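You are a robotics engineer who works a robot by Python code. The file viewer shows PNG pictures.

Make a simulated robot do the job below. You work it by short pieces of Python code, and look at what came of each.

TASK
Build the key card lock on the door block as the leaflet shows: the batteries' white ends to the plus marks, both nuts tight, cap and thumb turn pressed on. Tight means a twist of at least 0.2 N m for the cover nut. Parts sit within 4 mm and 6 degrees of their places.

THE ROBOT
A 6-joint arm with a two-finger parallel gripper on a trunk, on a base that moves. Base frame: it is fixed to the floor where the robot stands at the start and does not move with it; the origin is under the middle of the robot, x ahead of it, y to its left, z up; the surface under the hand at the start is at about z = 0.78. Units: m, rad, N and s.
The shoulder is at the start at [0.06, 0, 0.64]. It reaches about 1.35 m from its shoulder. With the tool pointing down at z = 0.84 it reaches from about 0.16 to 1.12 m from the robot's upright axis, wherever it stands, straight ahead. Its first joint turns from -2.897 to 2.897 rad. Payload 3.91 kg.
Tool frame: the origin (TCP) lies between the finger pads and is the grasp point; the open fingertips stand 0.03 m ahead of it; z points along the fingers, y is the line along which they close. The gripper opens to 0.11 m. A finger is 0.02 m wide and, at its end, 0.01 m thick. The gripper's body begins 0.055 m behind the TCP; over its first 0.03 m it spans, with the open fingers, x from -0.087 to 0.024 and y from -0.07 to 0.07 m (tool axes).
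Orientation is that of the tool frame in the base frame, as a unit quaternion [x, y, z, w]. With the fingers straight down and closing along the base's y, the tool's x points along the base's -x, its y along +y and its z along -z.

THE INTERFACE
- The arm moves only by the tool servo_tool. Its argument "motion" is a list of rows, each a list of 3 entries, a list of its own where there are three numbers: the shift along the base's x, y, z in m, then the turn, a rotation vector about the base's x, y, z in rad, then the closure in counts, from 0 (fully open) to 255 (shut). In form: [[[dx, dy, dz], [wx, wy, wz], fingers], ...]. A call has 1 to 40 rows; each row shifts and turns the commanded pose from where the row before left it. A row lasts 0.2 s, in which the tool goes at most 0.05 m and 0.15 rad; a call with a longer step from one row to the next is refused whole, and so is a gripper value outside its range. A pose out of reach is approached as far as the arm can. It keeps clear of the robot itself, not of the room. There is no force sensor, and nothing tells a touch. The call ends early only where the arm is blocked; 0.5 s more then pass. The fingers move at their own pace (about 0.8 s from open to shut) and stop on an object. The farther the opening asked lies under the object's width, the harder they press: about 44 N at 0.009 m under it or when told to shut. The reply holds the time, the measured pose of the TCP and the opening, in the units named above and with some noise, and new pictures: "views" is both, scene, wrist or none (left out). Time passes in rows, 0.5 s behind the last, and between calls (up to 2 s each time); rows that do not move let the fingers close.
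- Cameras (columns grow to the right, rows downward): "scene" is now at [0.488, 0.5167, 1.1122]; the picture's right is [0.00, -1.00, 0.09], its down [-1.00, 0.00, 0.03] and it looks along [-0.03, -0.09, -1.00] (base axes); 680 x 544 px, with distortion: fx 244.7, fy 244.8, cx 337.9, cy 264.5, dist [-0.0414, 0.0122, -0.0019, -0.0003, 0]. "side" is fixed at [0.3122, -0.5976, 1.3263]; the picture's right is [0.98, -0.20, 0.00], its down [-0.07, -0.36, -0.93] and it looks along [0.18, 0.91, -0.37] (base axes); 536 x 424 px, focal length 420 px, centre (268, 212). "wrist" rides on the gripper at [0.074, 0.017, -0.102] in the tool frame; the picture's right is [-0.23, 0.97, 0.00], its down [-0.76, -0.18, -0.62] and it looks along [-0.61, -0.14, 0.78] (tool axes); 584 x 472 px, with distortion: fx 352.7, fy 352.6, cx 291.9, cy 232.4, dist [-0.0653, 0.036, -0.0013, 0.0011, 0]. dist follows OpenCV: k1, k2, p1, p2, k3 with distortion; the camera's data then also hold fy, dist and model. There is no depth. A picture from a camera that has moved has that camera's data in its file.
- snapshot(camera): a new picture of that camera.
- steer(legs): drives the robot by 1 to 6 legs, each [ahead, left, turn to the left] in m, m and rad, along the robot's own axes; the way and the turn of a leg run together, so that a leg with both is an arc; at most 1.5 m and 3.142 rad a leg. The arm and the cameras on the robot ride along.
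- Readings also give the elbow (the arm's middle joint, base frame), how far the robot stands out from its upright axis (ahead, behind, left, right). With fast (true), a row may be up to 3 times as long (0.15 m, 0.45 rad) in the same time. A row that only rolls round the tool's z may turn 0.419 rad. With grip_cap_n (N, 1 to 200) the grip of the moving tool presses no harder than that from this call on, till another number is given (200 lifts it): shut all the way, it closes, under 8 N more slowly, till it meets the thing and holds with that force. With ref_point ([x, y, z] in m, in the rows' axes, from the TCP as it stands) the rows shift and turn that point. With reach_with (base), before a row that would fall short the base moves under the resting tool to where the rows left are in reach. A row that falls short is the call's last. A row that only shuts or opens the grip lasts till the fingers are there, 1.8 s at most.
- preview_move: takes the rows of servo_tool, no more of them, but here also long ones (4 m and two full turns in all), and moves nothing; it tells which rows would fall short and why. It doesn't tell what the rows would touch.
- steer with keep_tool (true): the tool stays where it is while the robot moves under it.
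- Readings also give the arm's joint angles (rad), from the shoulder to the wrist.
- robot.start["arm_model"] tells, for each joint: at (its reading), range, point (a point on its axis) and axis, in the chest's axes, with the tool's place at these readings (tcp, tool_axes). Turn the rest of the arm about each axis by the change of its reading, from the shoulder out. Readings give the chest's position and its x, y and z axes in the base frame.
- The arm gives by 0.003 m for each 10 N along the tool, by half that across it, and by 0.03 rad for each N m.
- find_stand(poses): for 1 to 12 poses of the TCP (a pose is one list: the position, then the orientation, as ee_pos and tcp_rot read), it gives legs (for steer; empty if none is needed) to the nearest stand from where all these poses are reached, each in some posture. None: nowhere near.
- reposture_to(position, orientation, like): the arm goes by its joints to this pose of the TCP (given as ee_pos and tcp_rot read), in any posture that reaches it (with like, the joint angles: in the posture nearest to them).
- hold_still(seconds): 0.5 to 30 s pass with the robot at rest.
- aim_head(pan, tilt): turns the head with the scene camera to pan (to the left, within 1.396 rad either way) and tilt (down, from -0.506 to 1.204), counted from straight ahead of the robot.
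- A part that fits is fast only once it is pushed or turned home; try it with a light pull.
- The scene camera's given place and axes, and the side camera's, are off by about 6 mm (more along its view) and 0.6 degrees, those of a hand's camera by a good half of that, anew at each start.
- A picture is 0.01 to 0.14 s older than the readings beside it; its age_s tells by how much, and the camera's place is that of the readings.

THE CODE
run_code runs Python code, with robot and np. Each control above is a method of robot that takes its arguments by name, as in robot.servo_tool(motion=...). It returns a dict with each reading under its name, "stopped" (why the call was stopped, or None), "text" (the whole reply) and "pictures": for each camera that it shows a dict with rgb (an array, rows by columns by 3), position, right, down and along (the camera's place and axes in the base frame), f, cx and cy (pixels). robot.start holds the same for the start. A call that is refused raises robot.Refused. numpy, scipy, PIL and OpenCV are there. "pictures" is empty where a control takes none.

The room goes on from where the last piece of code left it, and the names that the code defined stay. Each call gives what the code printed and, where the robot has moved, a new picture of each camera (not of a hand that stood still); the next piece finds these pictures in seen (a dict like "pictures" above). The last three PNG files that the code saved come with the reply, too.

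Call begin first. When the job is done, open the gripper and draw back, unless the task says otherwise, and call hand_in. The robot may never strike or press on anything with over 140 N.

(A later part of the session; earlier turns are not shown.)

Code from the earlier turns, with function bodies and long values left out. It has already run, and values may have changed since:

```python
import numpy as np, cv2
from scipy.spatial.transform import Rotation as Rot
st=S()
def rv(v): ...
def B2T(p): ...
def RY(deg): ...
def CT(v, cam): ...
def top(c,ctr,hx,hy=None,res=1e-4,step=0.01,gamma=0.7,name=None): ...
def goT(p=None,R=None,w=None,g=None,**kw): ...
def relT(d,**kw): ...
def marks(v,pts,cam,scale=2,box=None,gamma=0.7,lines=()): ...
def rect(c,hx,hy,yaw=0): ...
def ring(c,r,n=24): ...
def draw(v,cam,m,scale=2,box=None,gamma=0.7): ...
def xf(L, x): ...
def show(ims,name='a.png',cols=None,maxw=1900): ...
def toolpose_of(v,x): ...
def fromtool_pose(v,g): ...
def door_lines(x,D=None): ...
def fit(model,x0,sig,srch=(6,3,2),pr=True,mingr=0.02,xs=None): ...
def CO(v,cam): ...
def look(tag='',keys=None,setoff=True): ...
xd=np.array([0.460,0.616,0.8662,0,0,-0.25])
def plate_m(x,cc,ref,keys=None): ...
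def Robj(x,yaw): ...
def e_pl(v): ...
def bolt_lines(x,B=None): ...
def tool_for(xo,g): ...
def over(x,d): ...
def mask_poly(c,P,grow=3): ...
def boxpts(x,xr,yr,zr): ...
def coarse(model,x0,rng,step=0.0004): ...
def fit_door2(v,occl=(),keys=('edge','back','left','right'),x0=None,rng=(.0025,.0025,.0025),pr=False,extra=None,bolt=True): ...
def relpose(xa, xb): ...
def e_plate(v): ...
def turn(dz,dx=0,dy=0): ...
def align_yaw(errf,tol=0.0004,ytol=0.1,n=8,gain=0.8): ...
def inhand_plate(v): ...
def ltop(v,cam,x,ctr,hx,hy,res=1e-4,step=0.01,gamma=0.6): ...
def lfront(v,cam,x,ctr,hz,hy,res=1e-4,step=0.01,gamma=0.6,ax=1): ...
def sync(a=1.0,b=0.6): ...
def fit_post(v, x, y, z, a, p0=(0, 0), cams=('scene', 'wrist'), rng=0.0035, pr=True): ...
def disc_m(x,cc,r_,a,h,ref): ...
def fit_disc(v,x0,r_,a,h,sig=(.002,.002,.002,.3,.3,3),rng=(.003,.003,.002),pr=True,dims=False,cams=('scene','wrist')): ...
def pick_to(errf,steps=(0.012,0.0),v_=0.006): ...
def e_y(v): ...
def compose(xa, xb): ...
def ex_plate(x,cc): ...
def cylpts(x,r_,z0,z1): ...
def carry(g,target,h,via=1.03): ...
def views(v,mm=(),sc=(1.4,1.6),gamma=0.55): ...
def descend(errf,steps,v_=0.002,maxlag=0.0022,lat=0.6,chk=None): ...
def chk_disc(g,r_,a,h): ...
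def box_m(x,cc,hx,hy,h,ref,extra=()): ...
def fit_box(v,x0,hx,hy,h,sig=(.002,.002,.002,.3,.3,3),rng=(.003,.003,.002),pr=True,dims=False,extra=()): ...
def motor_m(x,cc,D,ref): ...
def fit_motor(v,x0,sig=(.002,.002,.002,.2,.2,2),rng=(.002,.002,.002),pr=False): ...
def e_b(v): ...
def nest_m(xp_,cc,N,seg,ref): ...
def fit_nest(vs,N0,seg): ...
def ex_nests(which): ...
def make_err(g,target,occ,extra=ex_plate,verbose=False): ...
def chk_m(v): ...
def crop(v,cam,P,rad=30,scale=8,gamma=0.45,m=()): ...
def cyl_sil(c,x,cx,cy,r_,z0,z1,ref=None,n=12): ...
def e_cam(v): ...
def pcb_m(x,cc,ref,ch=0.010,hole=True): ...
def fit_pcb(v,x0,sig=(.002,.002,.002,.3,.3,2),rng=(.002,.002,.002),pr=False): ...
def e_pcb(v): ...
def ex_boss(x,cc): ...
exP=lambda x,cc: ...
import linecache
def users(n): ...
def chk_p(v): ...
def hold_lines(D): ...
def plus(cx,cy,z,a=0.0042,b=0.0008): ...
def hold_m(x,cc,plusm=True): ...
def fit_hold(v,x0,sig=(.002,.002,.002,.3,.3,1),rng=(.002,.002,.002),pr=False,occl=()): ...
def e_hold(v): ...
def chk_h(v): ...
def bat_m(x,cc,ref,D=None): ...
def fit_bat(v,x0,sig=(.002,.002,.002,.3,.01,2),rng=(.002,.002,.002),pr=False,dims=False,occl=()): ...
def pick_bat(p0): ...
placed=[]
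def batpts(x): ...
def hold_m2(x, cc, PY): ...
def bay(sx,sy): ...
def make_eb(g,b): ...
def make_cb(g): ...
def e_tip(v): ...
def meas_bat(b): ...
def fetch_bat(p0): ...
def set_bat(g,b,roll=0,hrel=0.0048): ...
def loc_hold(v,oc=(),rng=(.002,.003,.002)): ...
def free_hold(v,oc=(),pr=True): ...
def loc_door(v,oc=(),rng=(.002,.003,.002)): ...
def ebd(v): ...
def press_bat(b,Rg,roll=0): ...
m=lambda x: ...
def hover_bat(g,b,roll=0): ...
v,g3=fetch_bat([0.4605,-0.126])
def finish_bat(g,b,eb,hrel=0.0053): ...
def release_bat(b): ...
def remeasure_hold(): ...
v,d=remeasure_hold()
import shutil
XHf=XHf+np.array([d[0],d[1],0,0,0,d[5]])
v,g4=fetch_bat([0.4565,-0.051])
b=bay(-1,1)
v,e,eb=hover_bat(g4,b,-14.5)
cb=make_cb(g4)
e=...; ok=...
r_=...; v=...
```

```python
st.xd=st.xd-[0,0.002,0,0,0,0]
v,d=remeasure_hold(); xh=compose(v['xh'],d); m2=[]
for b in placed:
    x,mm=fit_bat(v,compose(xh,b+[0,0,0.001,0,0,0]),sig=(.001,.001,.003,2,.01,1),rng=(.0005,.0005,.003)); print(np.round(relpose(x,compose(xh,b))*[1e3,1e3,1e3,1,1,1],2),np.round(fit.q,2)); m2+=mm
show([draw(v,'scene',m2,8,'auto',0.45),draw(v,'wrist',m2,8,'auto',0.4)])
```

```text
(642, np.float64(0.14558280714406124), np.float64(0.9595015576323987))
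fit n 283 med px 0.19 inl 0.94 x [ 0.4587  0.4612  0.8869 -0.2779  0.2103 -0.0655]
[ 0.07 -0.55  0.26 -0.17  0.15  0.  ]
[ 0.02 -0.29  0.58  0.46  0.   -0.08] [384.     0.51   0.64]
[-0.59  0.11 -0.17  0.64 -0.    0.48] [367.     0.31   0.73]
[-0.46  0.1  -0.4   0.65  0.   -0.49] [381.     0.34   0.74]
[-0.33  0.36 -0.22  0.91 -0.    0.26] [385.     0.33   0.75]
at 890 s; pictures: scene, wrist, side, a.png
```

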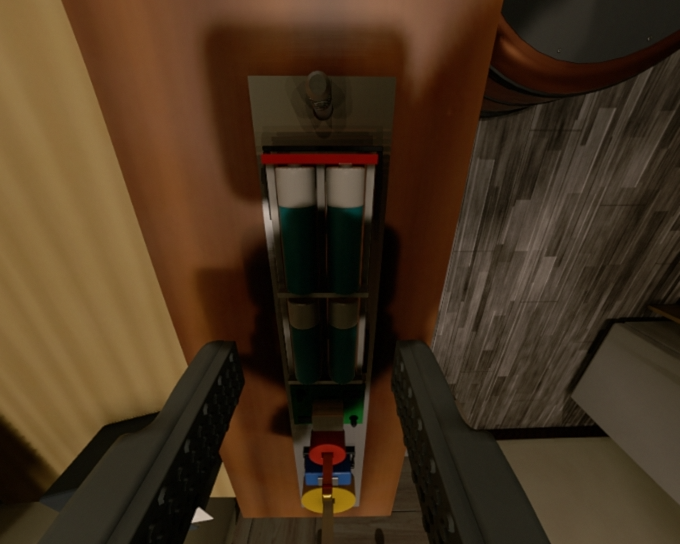

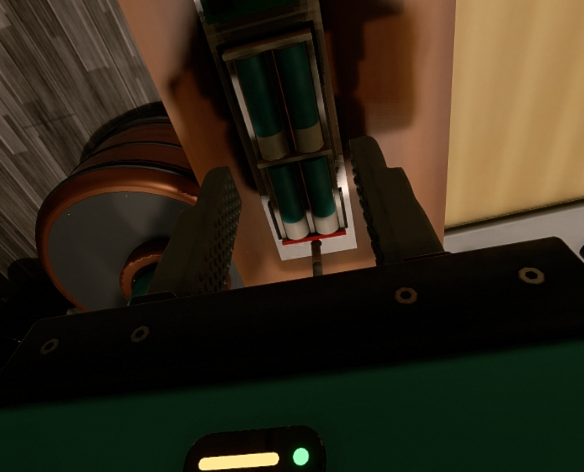

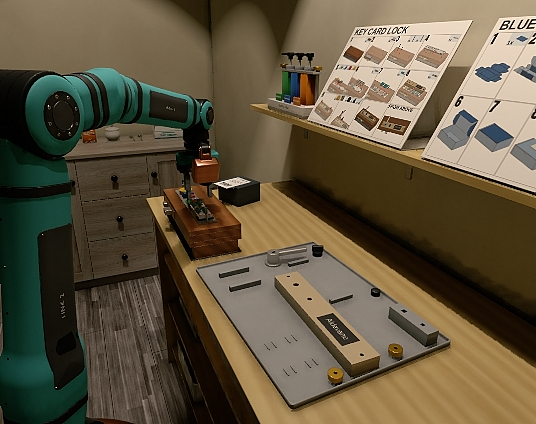

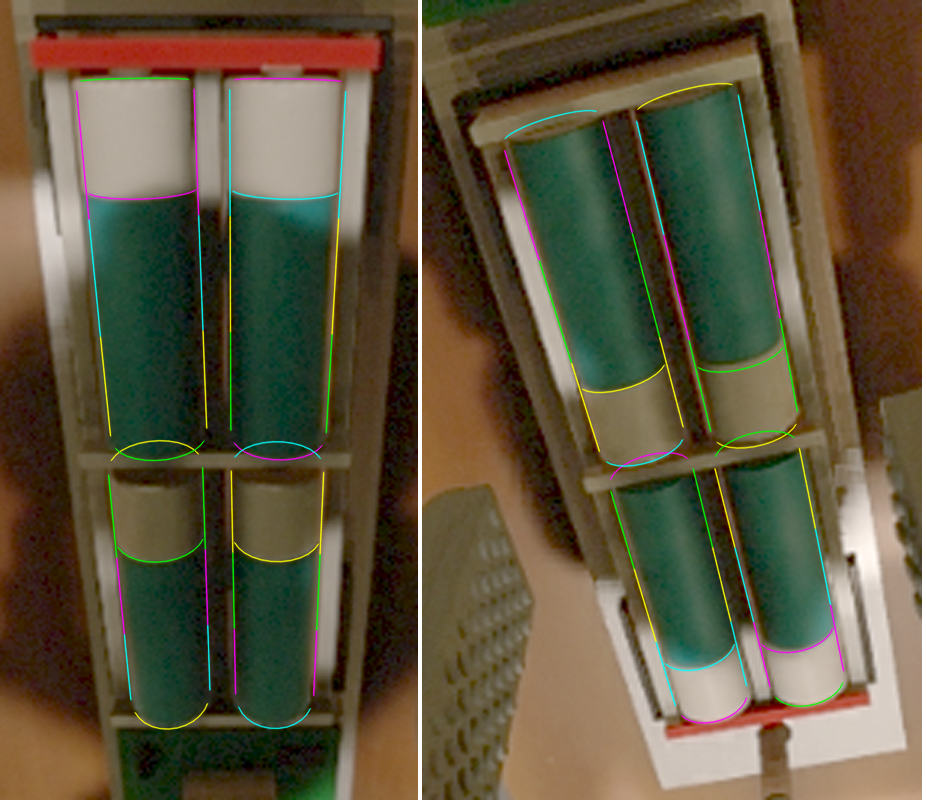

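```python
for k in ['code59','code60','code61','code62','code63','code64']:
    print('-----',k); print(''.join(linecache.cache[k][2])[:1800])
goT([0.4595,0.50,1.0],v=0.015,wait=0,q=True)
goT([0.4595,0.635,1.0],v=0.02,wait=1,q=True,w=0.06)
goT([0.4595,0.635,0.985],v=0.01,wait=2,q=True)
v=look(); x,mm=fit_door2(v,[],extra=ex_plate,x0=st.xd,rng=(.003,.003,.004),pr=True); v['xd']=x; v['mm']=mm
r1,m1=fit_post(v,x,0.032,0.0715,0.004); r2,m2=fit_post(v,x,-0.032,0.041,0.003)
views(v,m1+m2)
```

```text
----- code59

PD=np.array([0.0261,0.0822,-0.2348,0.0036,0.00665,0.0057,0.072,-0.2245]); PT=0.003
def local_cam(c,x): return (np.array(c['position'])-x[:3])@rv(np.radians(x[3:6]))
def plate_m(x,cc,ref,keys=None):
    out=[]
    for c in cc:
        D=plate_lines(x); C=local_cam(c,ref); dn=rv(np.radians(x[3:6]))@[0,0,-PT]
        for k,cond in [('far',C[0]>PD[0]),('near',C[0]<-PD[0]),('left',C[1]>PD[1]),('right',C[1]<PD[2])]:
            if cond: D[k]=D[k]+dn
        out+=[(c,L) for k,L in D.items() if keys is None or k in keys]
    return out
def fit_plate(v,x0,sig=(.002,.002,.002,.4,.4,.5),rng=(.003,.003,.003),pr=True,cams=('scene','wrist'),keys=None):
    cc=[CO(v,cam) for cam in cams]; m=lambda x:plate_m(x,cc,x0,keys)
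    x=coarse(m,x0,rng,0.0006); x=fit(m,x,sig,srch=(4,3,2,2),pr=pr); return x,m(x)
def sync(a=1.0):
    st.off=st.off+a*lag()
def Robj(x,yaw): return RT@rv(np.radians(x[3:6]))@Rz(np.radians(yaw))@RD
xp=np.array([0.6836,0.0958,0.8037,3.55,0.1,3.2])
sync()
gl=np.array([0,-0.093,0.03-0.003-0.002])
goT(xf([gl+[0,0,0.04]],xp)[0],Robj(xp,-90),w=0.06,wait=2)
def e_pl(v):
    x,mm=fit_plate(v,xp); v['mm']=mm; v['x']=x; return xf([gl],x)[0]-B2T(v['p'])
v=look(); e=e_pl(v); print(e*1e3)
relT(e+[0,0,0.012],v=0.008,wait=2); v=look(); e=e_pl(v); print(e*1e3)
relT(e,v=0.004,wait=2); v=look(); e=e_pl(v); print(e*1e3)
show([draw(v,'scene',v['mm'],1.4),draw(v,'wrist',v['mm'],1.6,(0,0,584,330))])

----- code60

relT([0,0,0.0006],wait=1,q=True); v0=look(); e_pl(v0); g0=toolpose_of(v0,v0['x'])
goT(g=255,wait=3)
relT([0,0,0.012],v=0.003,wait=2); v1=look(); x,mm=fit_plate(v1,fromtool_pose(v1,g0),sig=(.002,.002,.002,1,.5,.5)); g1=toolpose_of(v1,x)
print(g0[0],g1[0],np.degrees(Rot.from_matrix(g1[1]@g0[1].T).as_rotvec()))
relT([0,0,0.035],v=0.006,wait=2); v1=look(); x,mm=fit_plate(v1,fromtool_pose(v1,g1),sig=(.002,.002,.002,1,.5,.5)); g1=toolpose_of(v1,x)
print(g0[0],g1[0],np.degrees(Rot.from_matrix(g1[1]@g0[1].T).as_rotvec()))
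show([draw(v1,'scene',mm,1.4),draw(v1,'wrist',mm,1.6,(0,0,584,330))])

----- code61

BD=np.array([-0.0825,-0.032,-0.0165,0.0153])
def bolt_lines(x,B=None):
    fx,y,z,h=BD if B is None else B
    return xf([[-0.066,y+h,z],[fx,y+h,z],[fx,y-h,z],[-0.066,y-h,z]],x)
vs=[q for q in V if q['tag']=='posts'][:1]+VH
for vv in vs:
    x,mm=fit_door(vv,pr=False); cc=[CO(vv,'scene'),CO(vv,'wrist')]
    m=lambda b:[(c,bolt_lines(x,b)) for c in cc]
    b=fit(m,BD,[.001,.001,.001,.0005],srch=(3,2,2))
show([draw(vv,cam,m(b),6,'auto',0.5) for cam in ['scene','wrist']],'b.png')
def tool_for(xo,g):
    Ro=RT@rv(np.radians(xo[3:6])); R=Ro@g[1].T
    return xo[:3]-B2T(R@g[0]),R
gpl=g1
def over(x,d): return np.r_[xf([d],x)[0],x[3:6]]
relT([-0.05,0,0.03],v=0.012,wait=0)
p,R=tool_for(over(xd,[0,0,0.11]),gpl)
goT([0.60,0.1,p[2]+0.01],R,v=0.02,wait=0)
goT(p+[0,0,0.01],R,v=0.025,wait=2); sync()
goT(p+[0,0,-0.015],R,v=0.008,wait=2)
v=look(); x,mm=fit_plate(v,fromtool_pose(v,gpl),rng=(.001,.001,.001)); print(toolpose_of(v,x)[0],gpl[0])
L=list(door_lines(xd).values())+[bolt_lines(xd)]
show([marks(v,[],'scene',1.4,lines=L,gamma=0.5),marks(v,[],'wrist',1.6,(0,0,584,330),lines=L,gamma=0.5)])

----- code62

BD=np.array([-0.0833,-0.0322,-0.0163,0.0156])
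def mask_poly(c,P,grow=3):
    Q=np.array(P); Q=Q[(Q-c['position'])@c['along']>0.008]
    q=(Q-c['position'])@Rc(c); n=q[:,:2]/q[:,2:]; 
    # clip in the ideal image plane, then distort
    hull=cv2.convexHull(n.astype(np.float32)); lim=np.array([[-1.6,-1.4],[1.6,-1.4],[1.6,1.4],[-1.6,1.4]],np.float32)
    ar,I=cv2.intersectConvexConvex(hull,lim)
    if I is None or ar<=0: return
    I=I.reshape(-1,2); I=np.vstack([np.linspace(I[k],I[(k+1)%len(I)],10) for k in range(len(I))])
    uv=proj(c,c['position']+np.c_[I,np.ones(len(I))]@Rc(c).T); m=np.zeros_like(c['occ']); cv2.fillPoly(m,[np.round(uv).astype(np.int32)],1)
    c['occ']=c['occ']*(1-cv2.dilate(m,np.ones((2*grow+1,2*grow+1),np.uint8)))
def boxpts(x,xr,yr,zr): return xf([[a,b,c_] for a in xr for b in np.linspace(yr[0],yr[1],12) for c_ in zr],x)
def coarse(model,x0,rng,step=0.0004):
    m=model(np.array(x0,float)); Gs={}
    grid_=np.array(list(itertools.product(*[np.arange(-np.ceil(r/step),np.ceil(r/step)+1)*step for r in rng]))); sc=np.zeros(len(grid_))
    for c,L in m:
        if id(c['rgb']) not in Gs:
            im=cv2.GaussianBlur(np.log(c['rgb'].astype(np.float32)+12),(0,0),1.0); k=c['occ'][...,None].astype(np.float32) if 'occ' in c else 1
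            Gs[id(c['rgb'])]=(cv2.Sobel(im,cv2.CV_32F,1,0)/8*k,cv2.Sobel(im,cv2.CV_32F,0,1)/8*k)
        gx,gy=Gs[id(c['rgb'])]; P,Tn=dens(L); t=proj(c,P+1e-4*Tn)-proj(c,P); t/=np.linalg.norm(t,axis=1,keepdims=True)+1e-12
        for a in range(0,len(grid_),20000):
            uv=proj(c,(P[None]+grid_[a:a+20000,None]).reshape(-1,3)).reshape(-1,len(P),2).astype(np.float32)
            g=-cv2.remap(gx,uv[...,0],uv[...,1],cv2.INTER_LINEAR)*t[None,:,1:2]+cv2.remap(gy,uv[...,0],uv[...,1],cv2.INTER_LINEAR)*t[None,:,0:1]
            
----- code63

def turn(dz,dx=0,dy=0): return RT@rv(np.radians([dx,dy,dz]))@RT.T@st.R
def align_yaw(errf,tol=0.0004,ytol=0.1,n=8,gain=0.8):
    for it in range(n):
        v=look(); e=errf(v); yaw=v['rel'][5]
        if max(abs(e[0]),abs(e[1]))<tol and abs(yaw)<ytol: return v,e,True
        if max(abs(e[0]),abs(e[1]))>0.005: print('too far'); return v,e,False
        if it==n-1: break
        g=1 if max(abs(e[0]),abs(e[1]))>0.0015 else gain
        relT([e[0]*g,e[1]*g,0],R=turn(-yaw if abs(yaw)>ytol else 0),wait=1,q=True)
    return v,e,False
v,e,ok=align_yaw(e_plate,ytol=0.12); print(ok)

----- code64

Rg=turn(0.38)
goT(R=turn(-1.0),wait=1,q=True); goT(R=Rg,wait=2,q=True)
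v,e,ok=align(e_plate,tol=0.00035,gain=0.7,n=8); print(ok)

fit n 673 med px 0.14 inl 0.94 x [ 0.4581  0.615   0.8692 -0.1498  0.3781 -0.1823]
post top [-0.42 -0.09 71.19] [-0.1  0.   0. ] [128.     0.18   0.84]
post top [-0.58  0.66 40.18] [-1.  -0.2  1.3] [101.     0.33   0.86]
at 895 s; pictures: scene, wrist, side, a.png
```

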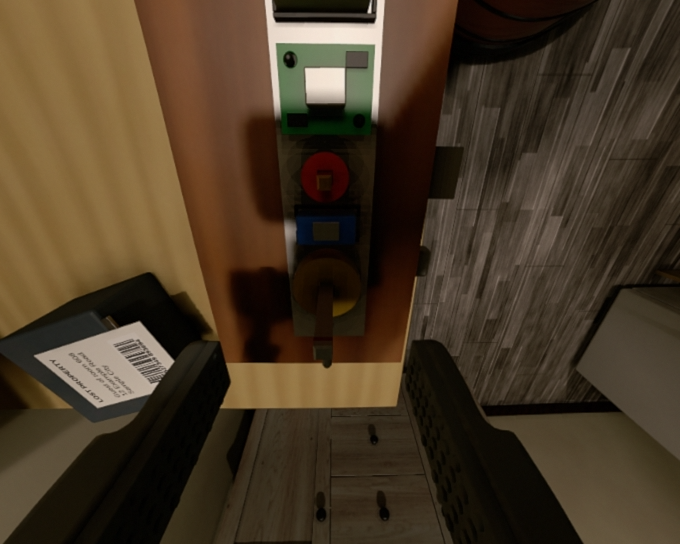

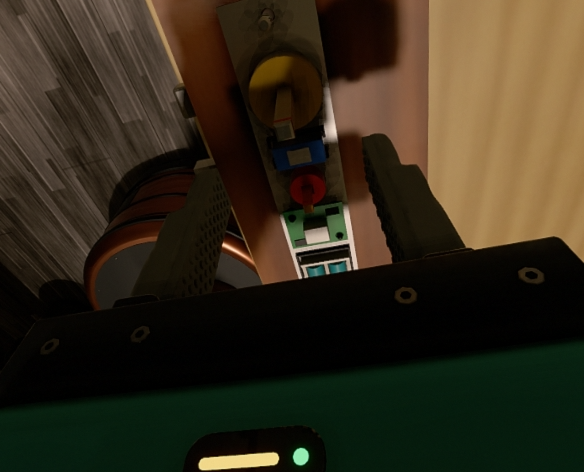

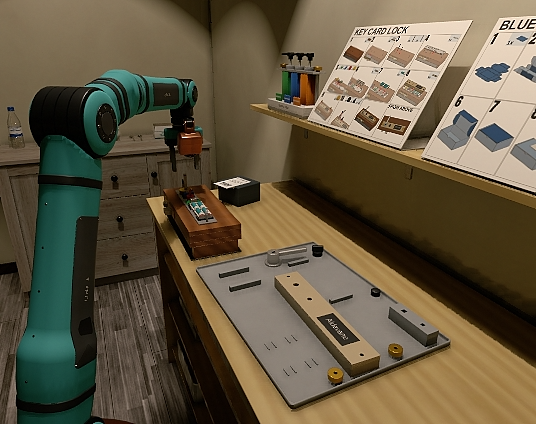

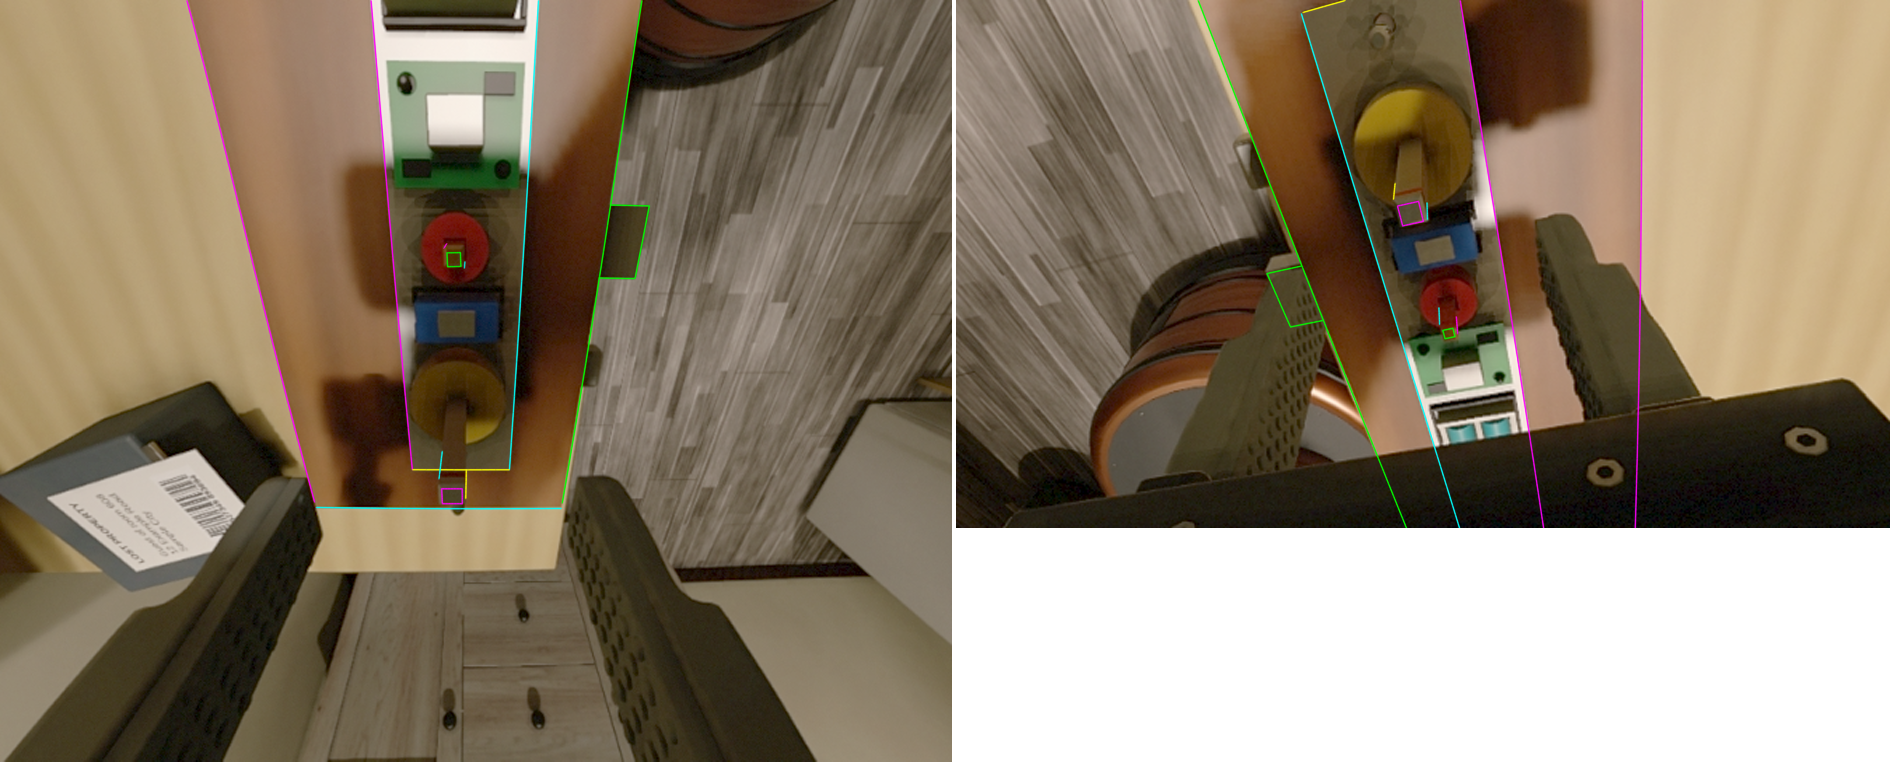

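```python
relT([0,0,0.04],v=0.02,wait=0,q=True)
goT([0.58,0.2,1.0],RY(-90),v=0.035,wait=0,q=True,w=0.085)
goT([0.58,0.12,0.90],v=0.03,wait=1,q=True); sync()
VK=[]
for p in ([0.58,0.13,0.885],[0.58,-0.02,0.90],[0.58,-0.10,0.885]):
    goT(p,v=0.025,wait=3,q=True); VK.append(look())
show([top(CT(vv,cam),[0.58,-0.02,0.815],0.045,0.18,res=2e-4,gamma=0.6) for vv,cam in ((VK[0],'scene'),(VK[2],'scene'),(VK[1],'wrist'))],cols=1)
```

```text
at 906 s; pictures: scene, wrist, side, a.png
```

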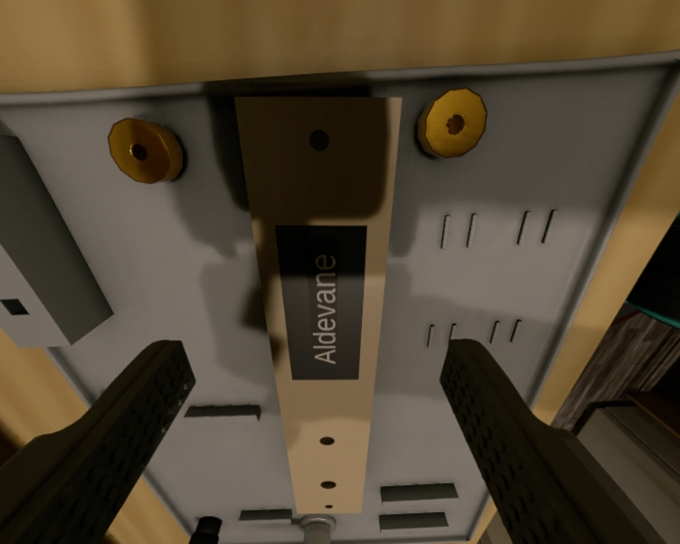

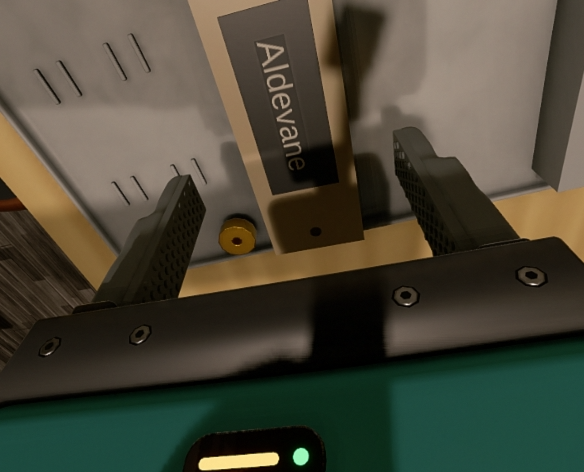

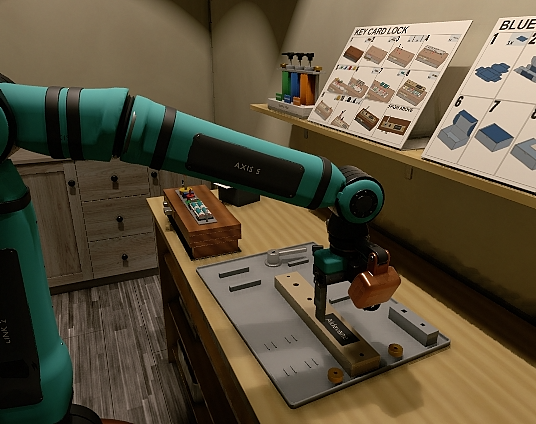

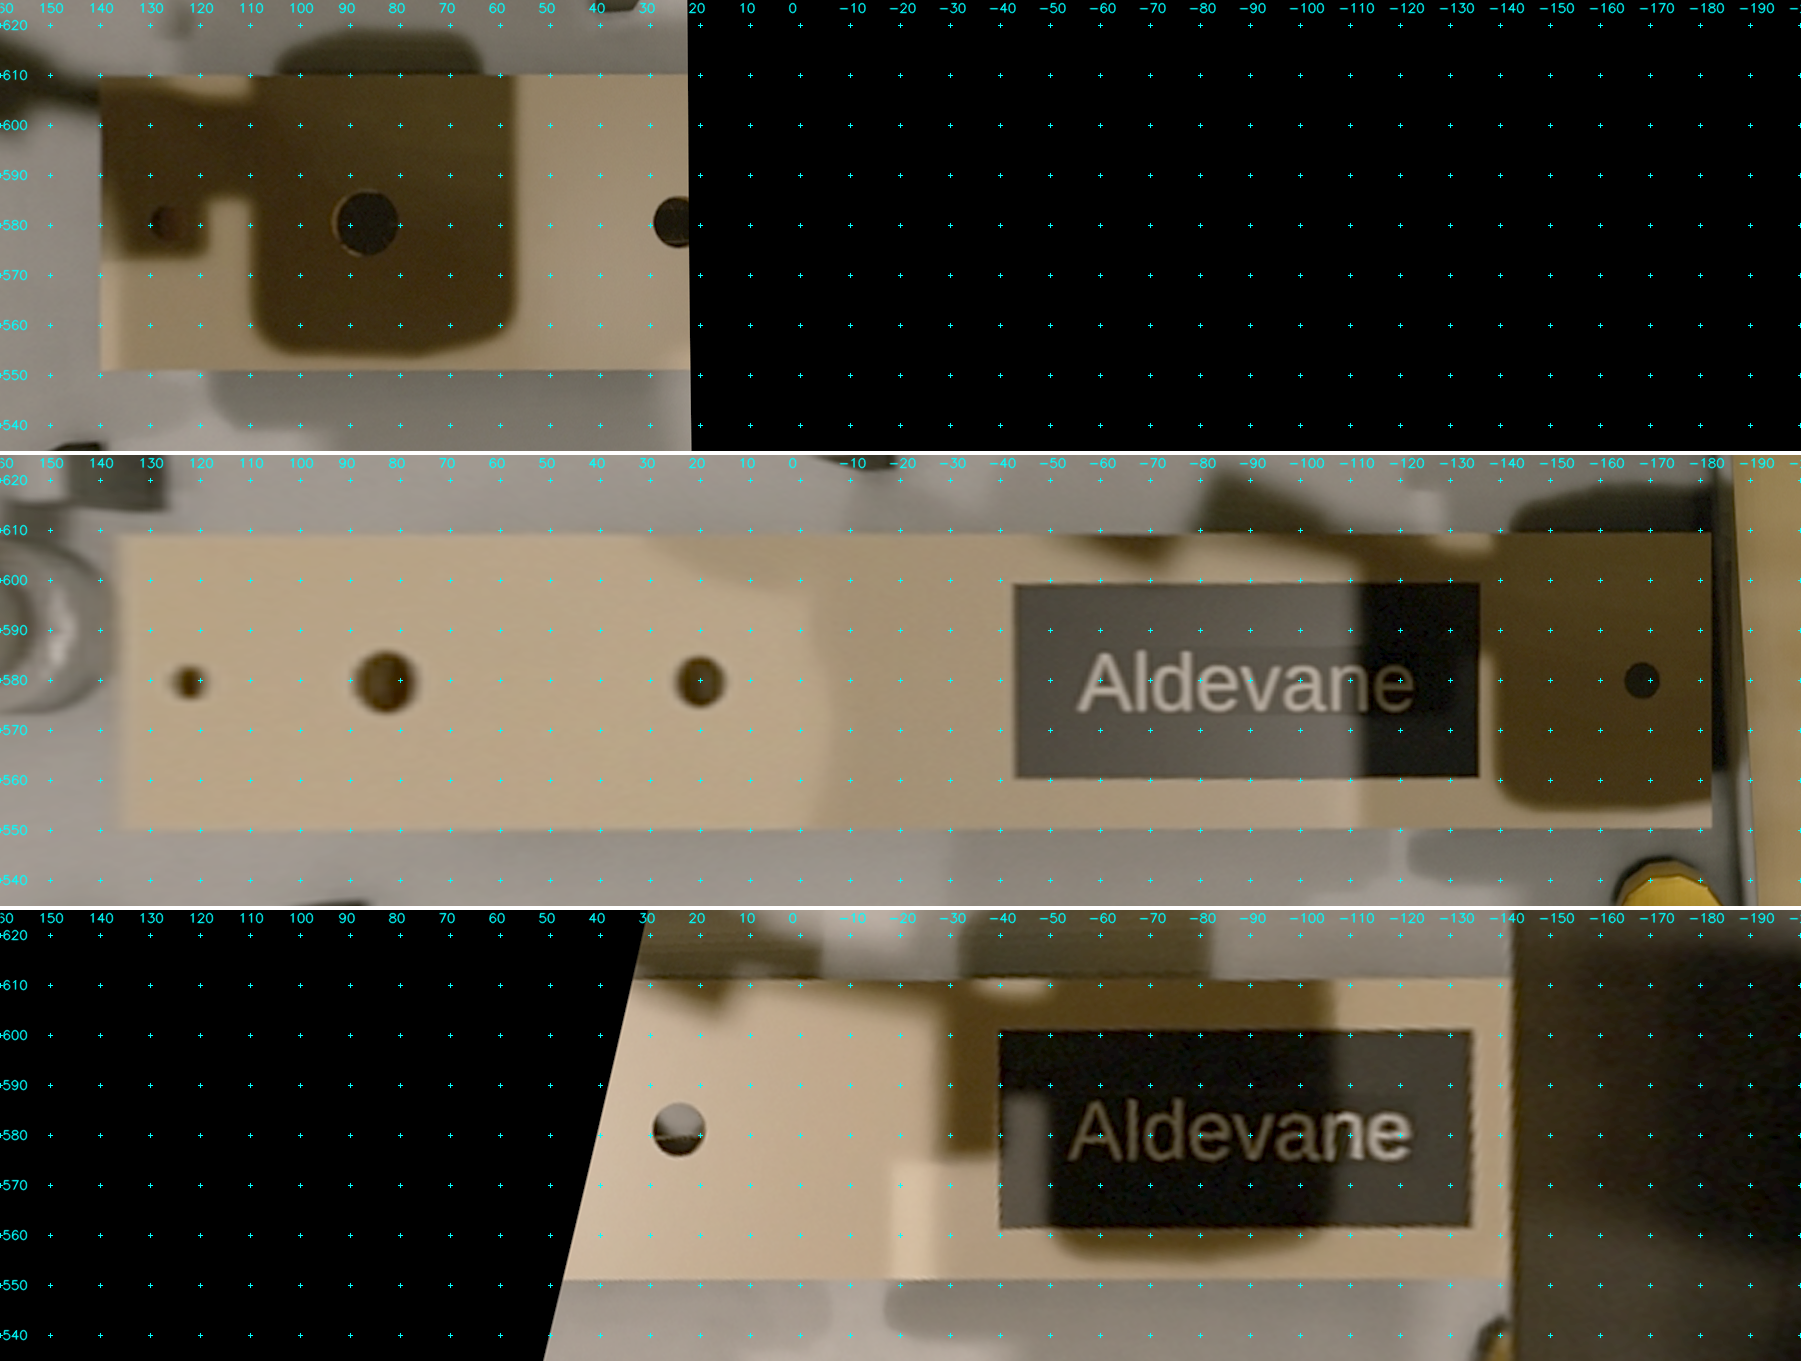

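```python
KD=np.array([0.030,0.086,-0.2385,0.0036,0.0066,0.0053,0.072,-0.2245,0.020,-0.096,-0.190])
def cov_lines(x,D=None):
    w,l,r_,a,b,c_,y1,y2,lw,l1,l2=KD if D is None else D
    ys=np.linspace(l,r_,7)
    return dict(s1=xf(ring([0,y1,0],a,16),x),h1=xf(ring([0,0.032,0],b),x),h2=xf(ring([0,-0.032,0],c_),x),s2=xf(ring([0,y2,0],a,16),x),
      far=xf([[w,y,0] for y in ys],x),near=xf([[-w,y,0] for y in ys],x),left=xf([[w,l,0],[-w,l,0]],x),right=xf([[w,r_,0],[-w,r_,0]],x),label=xf(rect([0,(l1+l2)/2,0],lw,(l1-l2)/2),x))
ccK=[[CO(vv,cam) for cam in ('scene','wrist')] for vv in VK]; xs=[]
for cc in ccK:
    m=lambda x:[(c,L) for c in cc for L in cov_lines(x).values()]
    x=coarse(m,np.array([0.5805,0.055,0.8145,0,0,0.1]),(.002,.003,.002),0.0005); x=fit(m,x,[.002,.002,.002,.4,.3,.4],srch=(4,3,2,2)); xs.append(x)
m=lambda q:[(c,L) for k,cc in enumerate(ccK) for c in cc for L in cov_lines(q[6*k:6*k+6],q[18:]).values()]
q=fit(m,np.r_[np.concatenate(xs),KD],[.002,.002,.002,.4,.3,.4]*3+[.0007]*11,srch=(4,3,2,2))
print(np.round(q[18:]*1e3,2)); mm=m(q); n=len(mm)//3
show([draw(VK[k],cam,mm[k*n:(k+1)*n],1.3,None,0.5) for cam in ('scene','wrist') for k in range(3)],cols=3)
```

```text
fit n 429 med px 0.18 inl 0.85 x [ 0.5808  0.0557  0.8133 -0.2982 -0.0281  0.0804]
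fit n 730 med px 0.12 inl 0.96 x [ 0.5809  0.0559  0.8142 -0.0604  0.1018  0.0893]
fit n 840 med px 0.14 inl 0.97 x [ 0.5798  0.056   0.813  -0.0246  0.026   0.096 ]
fit n 2008 med px 0.09 inl 0.97 x [ 0.5808  0.0552  0.8127  0.0212 -0.1781  0.095   0.5809  0.0561  0.8139 -0.0102  0.0575  0.0901  0.5798  0.0562  0.8128 -0.0149 -0.0284  0.0914  0.0301
  0.0864 -0.2387  0.0037  0.0064  0.0054  0.0725 -0.2246  0.0201 -0.0962 -0.1915]
[  30.14   86.44 -238.72    3.68    6.42    5.39   72.46 -224.61   20.06  -96.22 -191.5 ]
at 906 s; pictures: a.png
```

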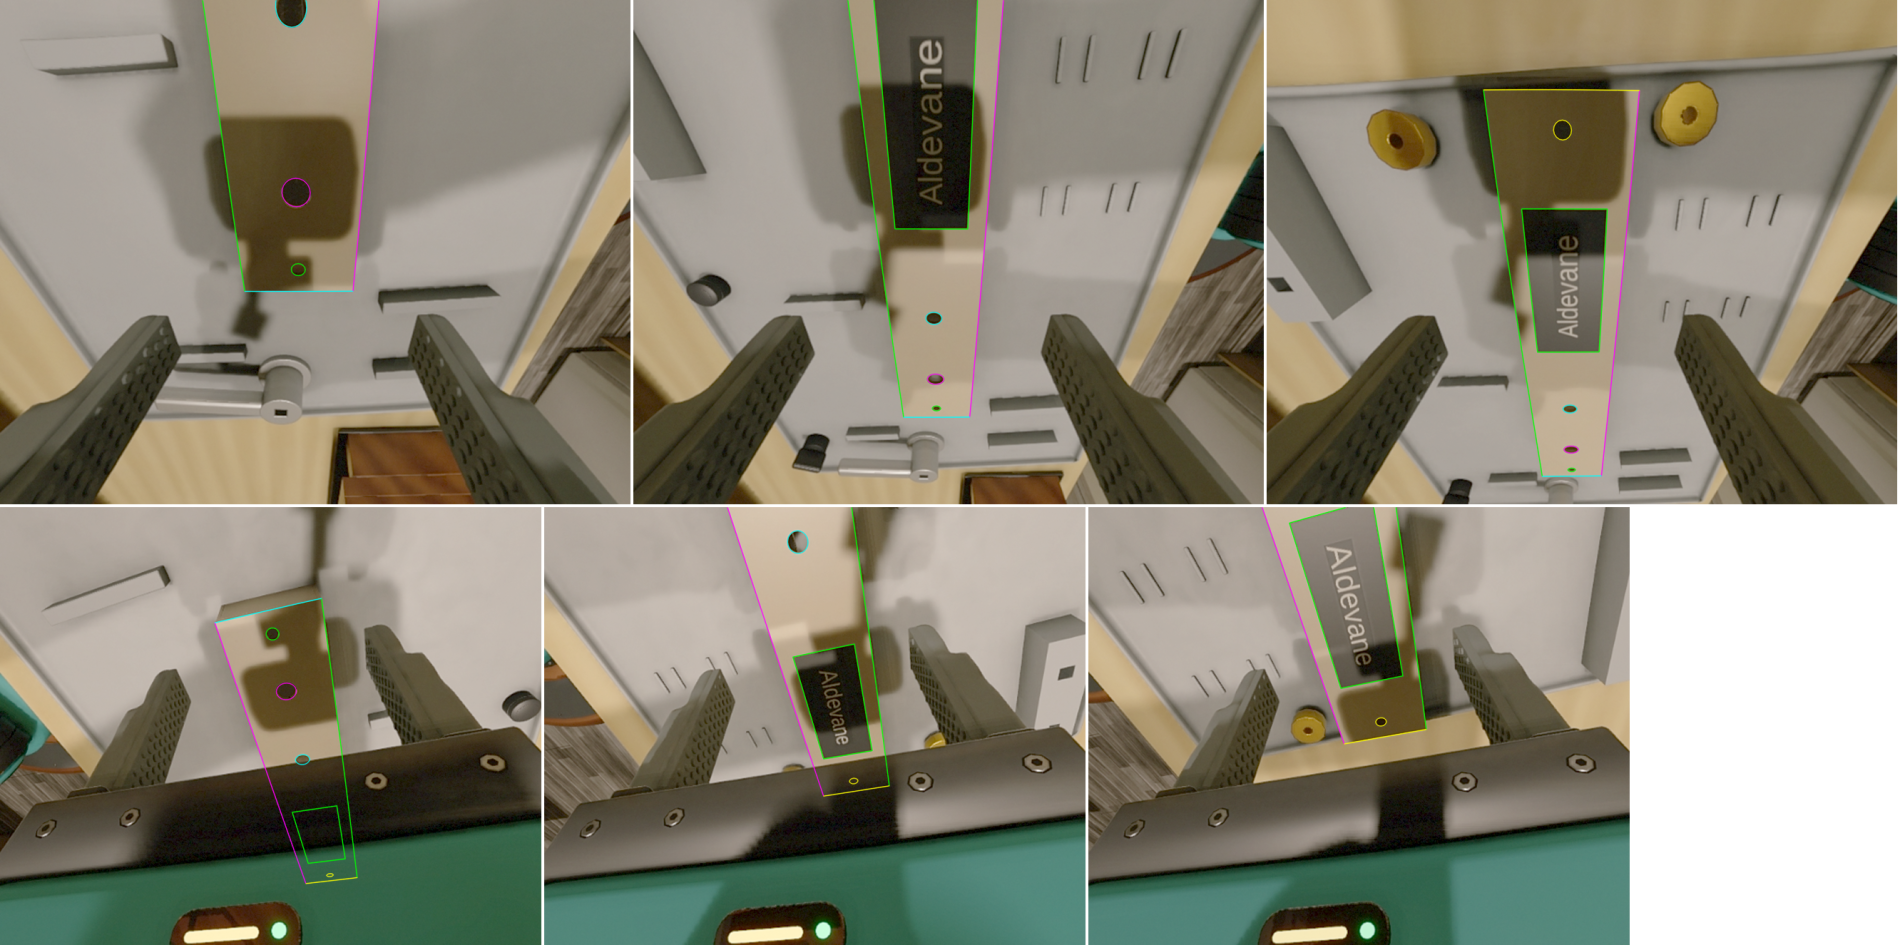

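```python
KD=q[18:].copy(); KD[6]=0.0723
def fit_cov(v,x0,sig=(.002,.002,.002,.4,.4,.5),rng=(.002,.003,.002),pr=False,occl=()):
    cc=[CO(v,cam) for cam in ('scene','wrist')]
    for c in cc:
        for P in occl: mask_poly(c,P)
    m=lambda x:[(c,L) for c in cc for L in cov_lines(x).values()]
    x=coarse(m,x0,rng,0.0005); x=fit(m,x,sig,srch=(4,3,2,2),pr=pr); return x,m(x)
st.xk=np.array([0.5805,0.056,0.8135,0,0,0.09]); gl=np.array([0,-0.0762,0.0293-0.012])
goT(xf([gl+[0,0,0.035]],st.xk)[0],RY(-89.9),w=0.074,v=0.02,wait=2)
def e_cov(v):
    x,mm=fit_cov(v,np.r_[st.xk[:3],0,0,0.09],pr=True); st.xk=x; v['mm']=mm; return xf([gl],x)[0]-B2T(v['p'])
v,e=pick_to(e_cov,steps=(0.015,0.0))
if abs(e[0])>0.0006: relT([e[0]*.7,e[1]*.7,0],wait=1,q=True); v=look(); print(e_cov(v)*1e3)
g0=toolpose_of(v,st.xk)
goT(g=255,wait=4,grip_cap_n=200)
relT([0,0,0.008],v=0.002,wait=2); v=look(); x,mm=fit_cov(v,fromtool_pose(v,g0),sig=(.002,.002,.002,1.5,.5,.5),pr=True); gk=toolpose_of(v,x)
print(g0[0],gk[0],np.degrees(Rot.from_matrix(gk[1]@g0[1].T).as_rotvec())); v['mm']=mm
views(v)
```

```text
t 908.2 cmd [580.6 -20.2 865.8] meas [582.5 -19.2 868.2] deg [ 0.18  0.14 -0.01] w 0.076
fit n 702 med px 0.12 inl 1.0 x [0.5785 0.0553 0.8131 0.0477 0.0264 0.1254]
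   err [ -2.   -0.7 -35.5]
fit n 657 med px 0.16 inl 0.99 x [ 0.5797  0.0563  0.813  -0.0998  0.0434  0.0529]
   err [  1.2   1.  -14.9]
fit n 473 med px 0.18 inl 0.95 x [ 0.5793  0.0571  0.8137 -0.1357  0.2414  0.074 ]
   err [-0.3  0.9  0.8]
t 913.4 cmd [579.8 -19.9 830.5] meas [579.3 -21.2 831. ] deg [ 0.18  0.14 -0.08] w 0.0598
t 914.7 cmd [579.8 -19.9 838.5] meas [580.2 -21.9 840.7] deg [ 0.25  0.06 -0.08] w 0.0598
fit n 441 med px 0.19 inl 0.94 x [0.5796 0.0572 0.8219 0.0465 0.0316 0.0726]
[ 0.077  -0.0004  0.0169] [ 0.077  -0.0001  0.0169] [-0.0315  0.038   0.0009]
at 915 s; pictures: scene, wrist, side, a.png
```

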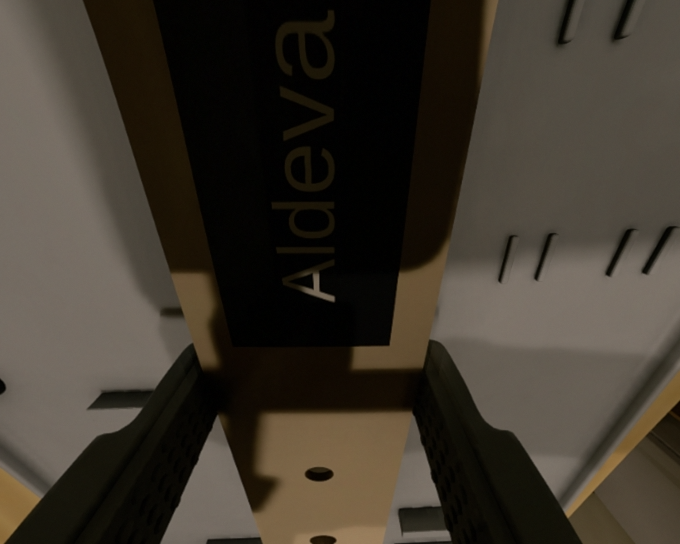

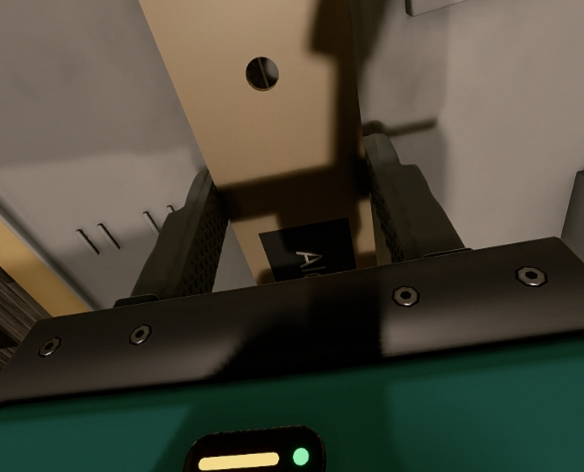

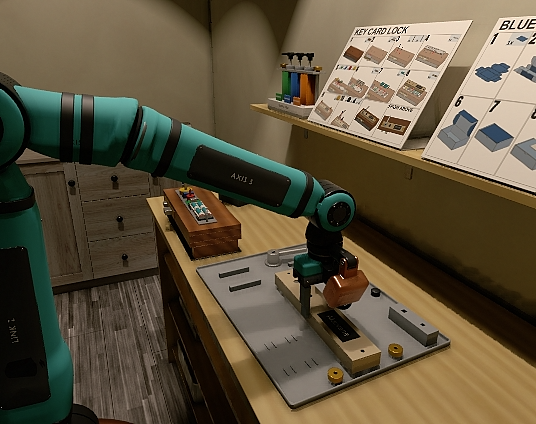

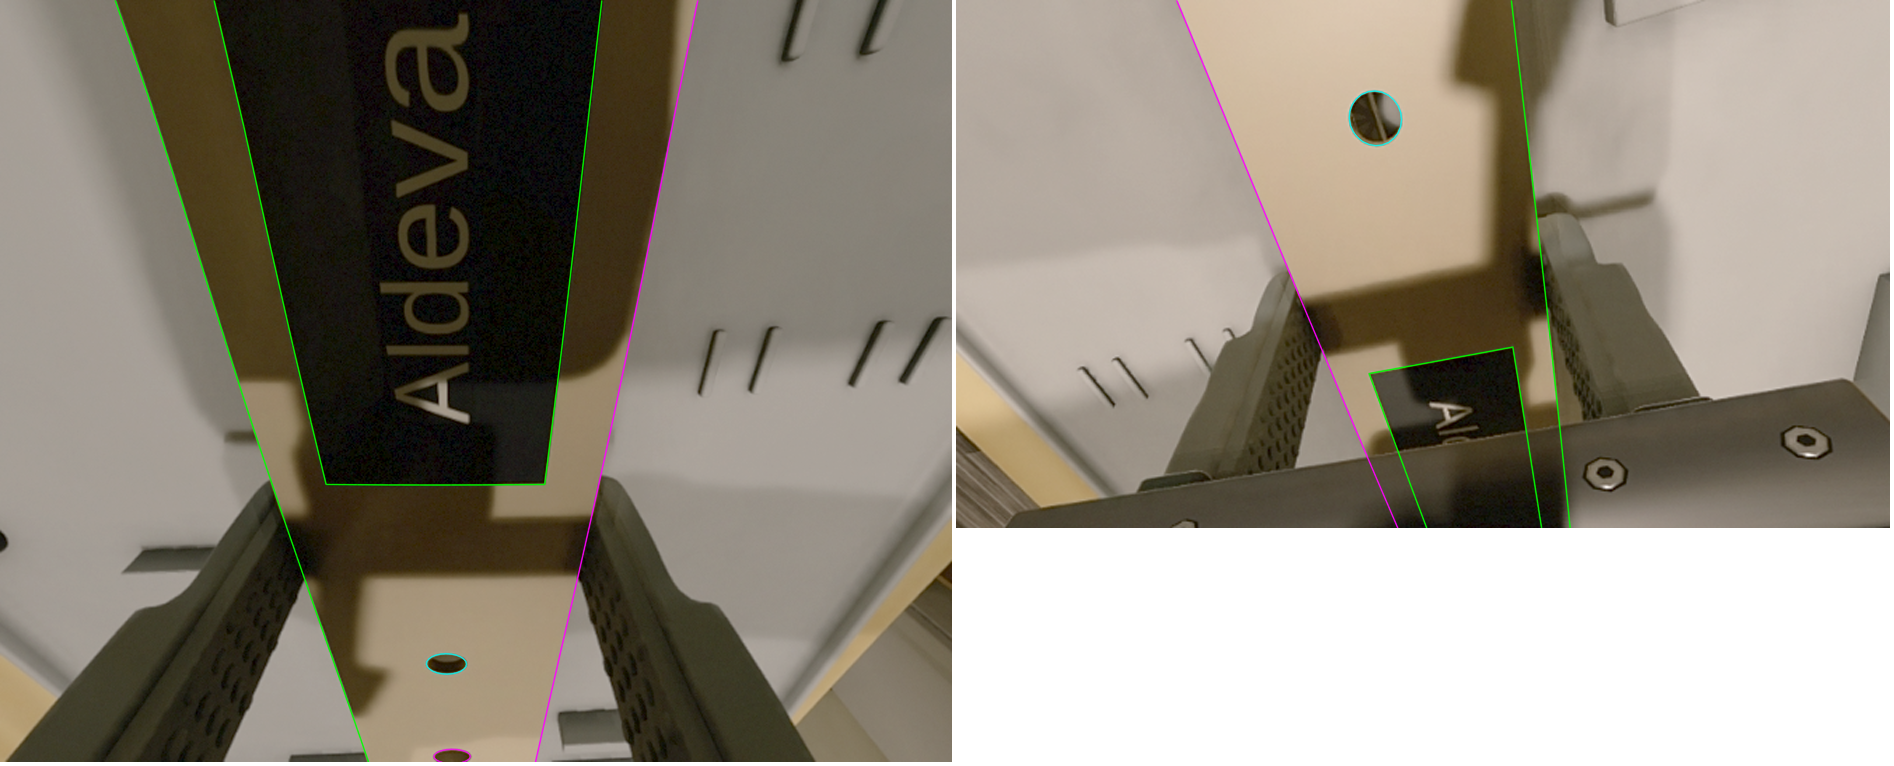

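```python
tk=np.array([0,0,0.027,0,0,0])
relT([0,0,0.04],v=0.008,wait=0,q=True)
p,R=tool_for(compose(xd,tk+[0,0,0.088,0,0,0]),gk); print(p)
goT([0.56,0.0,1.02],v=0.02,wait=0,q=True)
goT([p[0],p[1],1.02],R,v=0.025,wait=2,q=True); sync()
goT(p,R,v=0.006,wait=3)
v=look(); x,mm=fit_cov(v,fromtool_pose(v,gk),sig=(.002,.002,.002,1.5,.5,.5),pr=True); g_=toolpose_of(v,x); print(g_[0],np.degrees(Rot.from_matrix(g_[1]@gk[1].T).as_rotvec()))
L=list(door_lines(xd).values())+[bolt_lines(xd)]
show([marks(v,[],'scene',1.4,lines=L,gamma=0.5),marks(v,[],'wrist',1.6,(0,0,584,330),lines=L,gamma=0.5)])
```

```text
[0.4597 0.5389 0.9978]
t 925.4 cmd [459.7 538.9 997.8] meas [460.5 540.7 996.5] deg [-0.03  0.12 -0.18] w 0.0598
fit n 437 med px 0.23 inl 0.94 x [ 0.4602  0.616   0.9812 -0.0216 -0.0004 -0.4499]
[ 0.077  -0.0001  0.0168] [-0.1219  0.0049  0.0222]
at 926 s; pictures: scene, wrist, side, a.png
```

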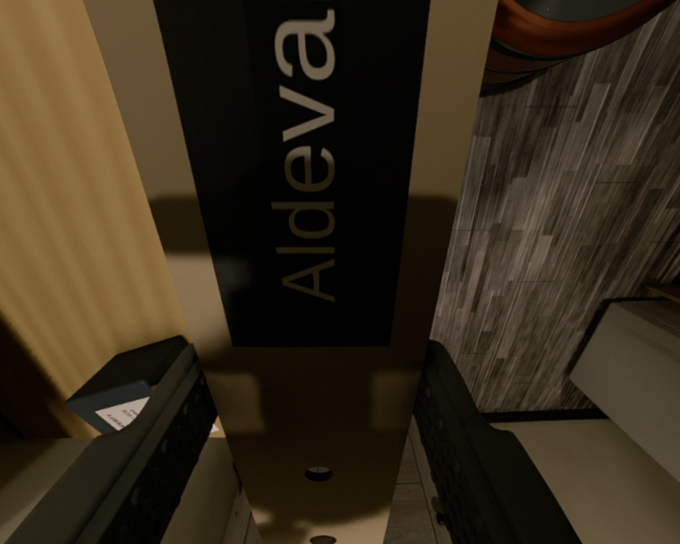

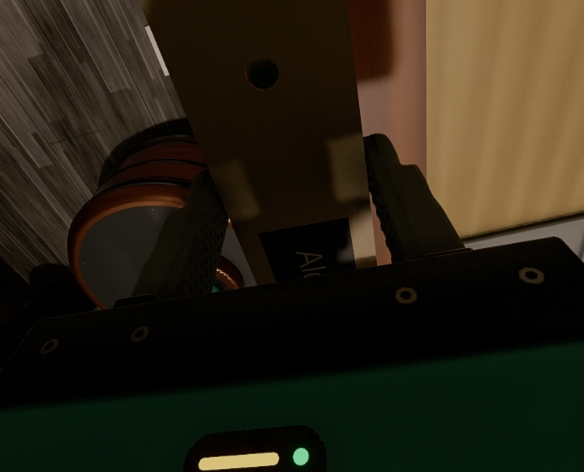

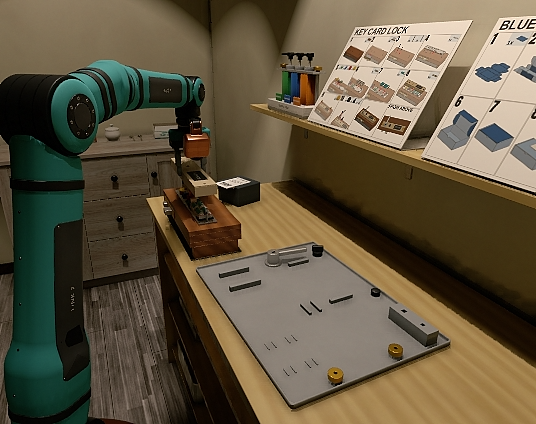

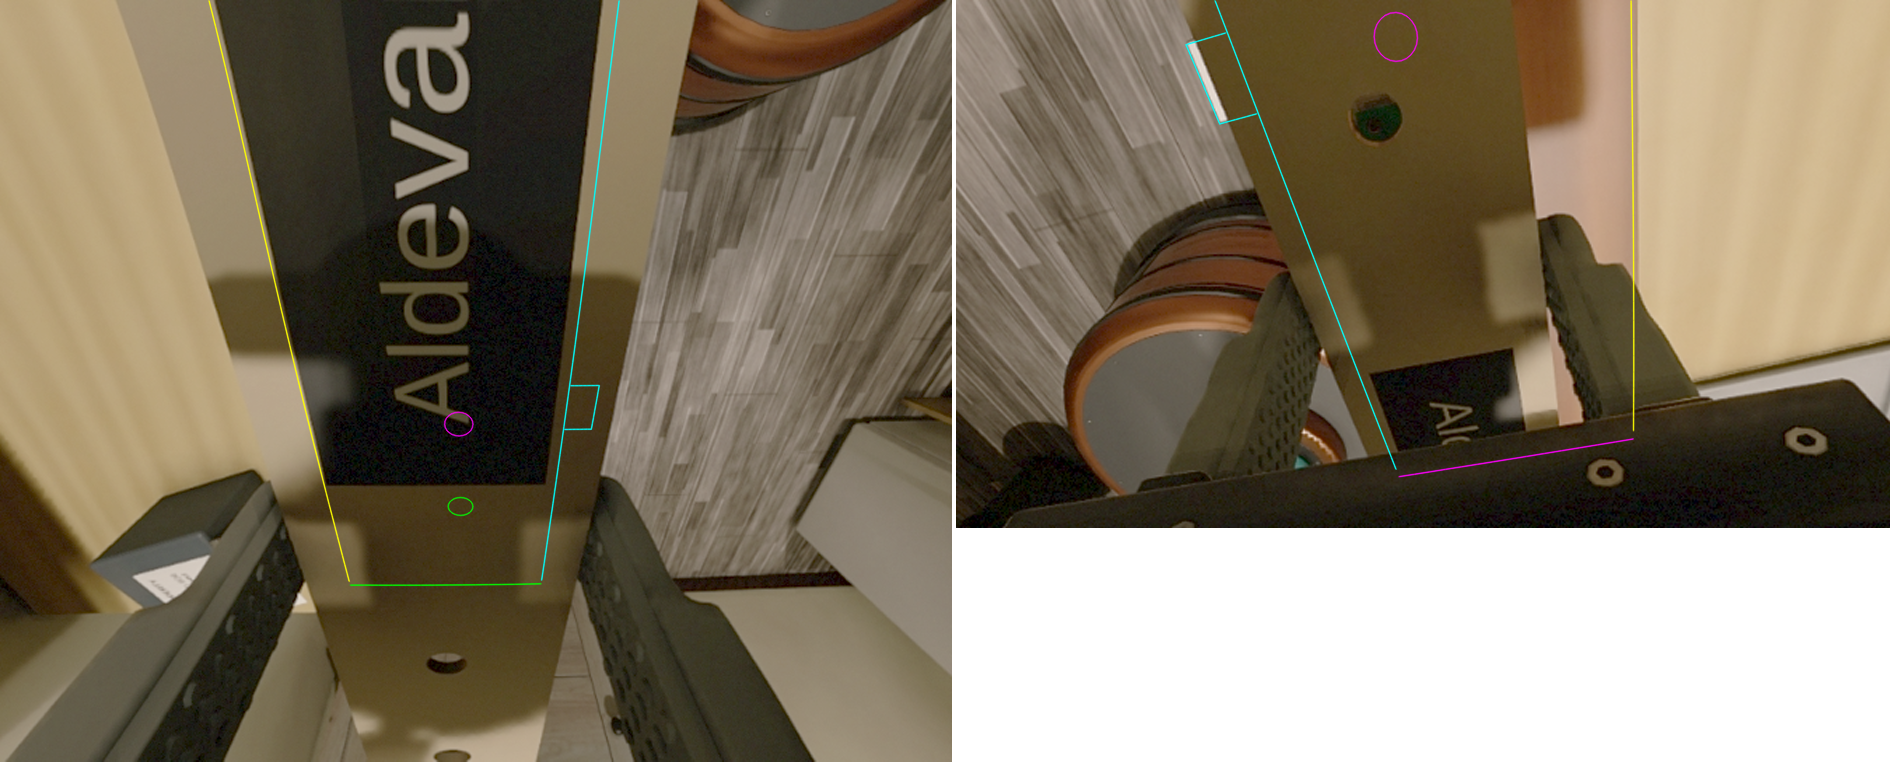

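```python
gk=(0.5*(gk[0]+g_[0]),rv(0.5*Rot.from_matrix(g_[1]@gk[1].T).as_rotvec())@gk[1])
st.xd=xd+np.array([0,0.001,0.002,0,0,0])
occK=lambda xo:[boxpts(xo,(-.0302,.0302),(.0865,-.2388),(0,-.027))]
ek=make_err(gk,tk,occK,extra=None,verbose=True)
v=look(); e=ek(v); print(np.round(e*1e3,2))
relT([0,0,-0.028],v=0.005,wait=3)
v=look(); e=ek(v); print(np.round(e*1e3,2))
views(v)
```

```text
rot [-0.03  0.06 -0.13] q [53.    0.04  1.  ]
[  1.14   1.   -85.2 ]
t 927.9 cmd [459.7 538.9 969.8] meas [460.  540.1 970. ] deg [-0.03  0.12 -0.18] w 0.0598
   rot [-0.04  0.09 -0.21] q [91.    0.09  0.82]
[  1.05   0.64 -58.2 ]
at 928 s; pictures: scene, wrist, side, a.png
```

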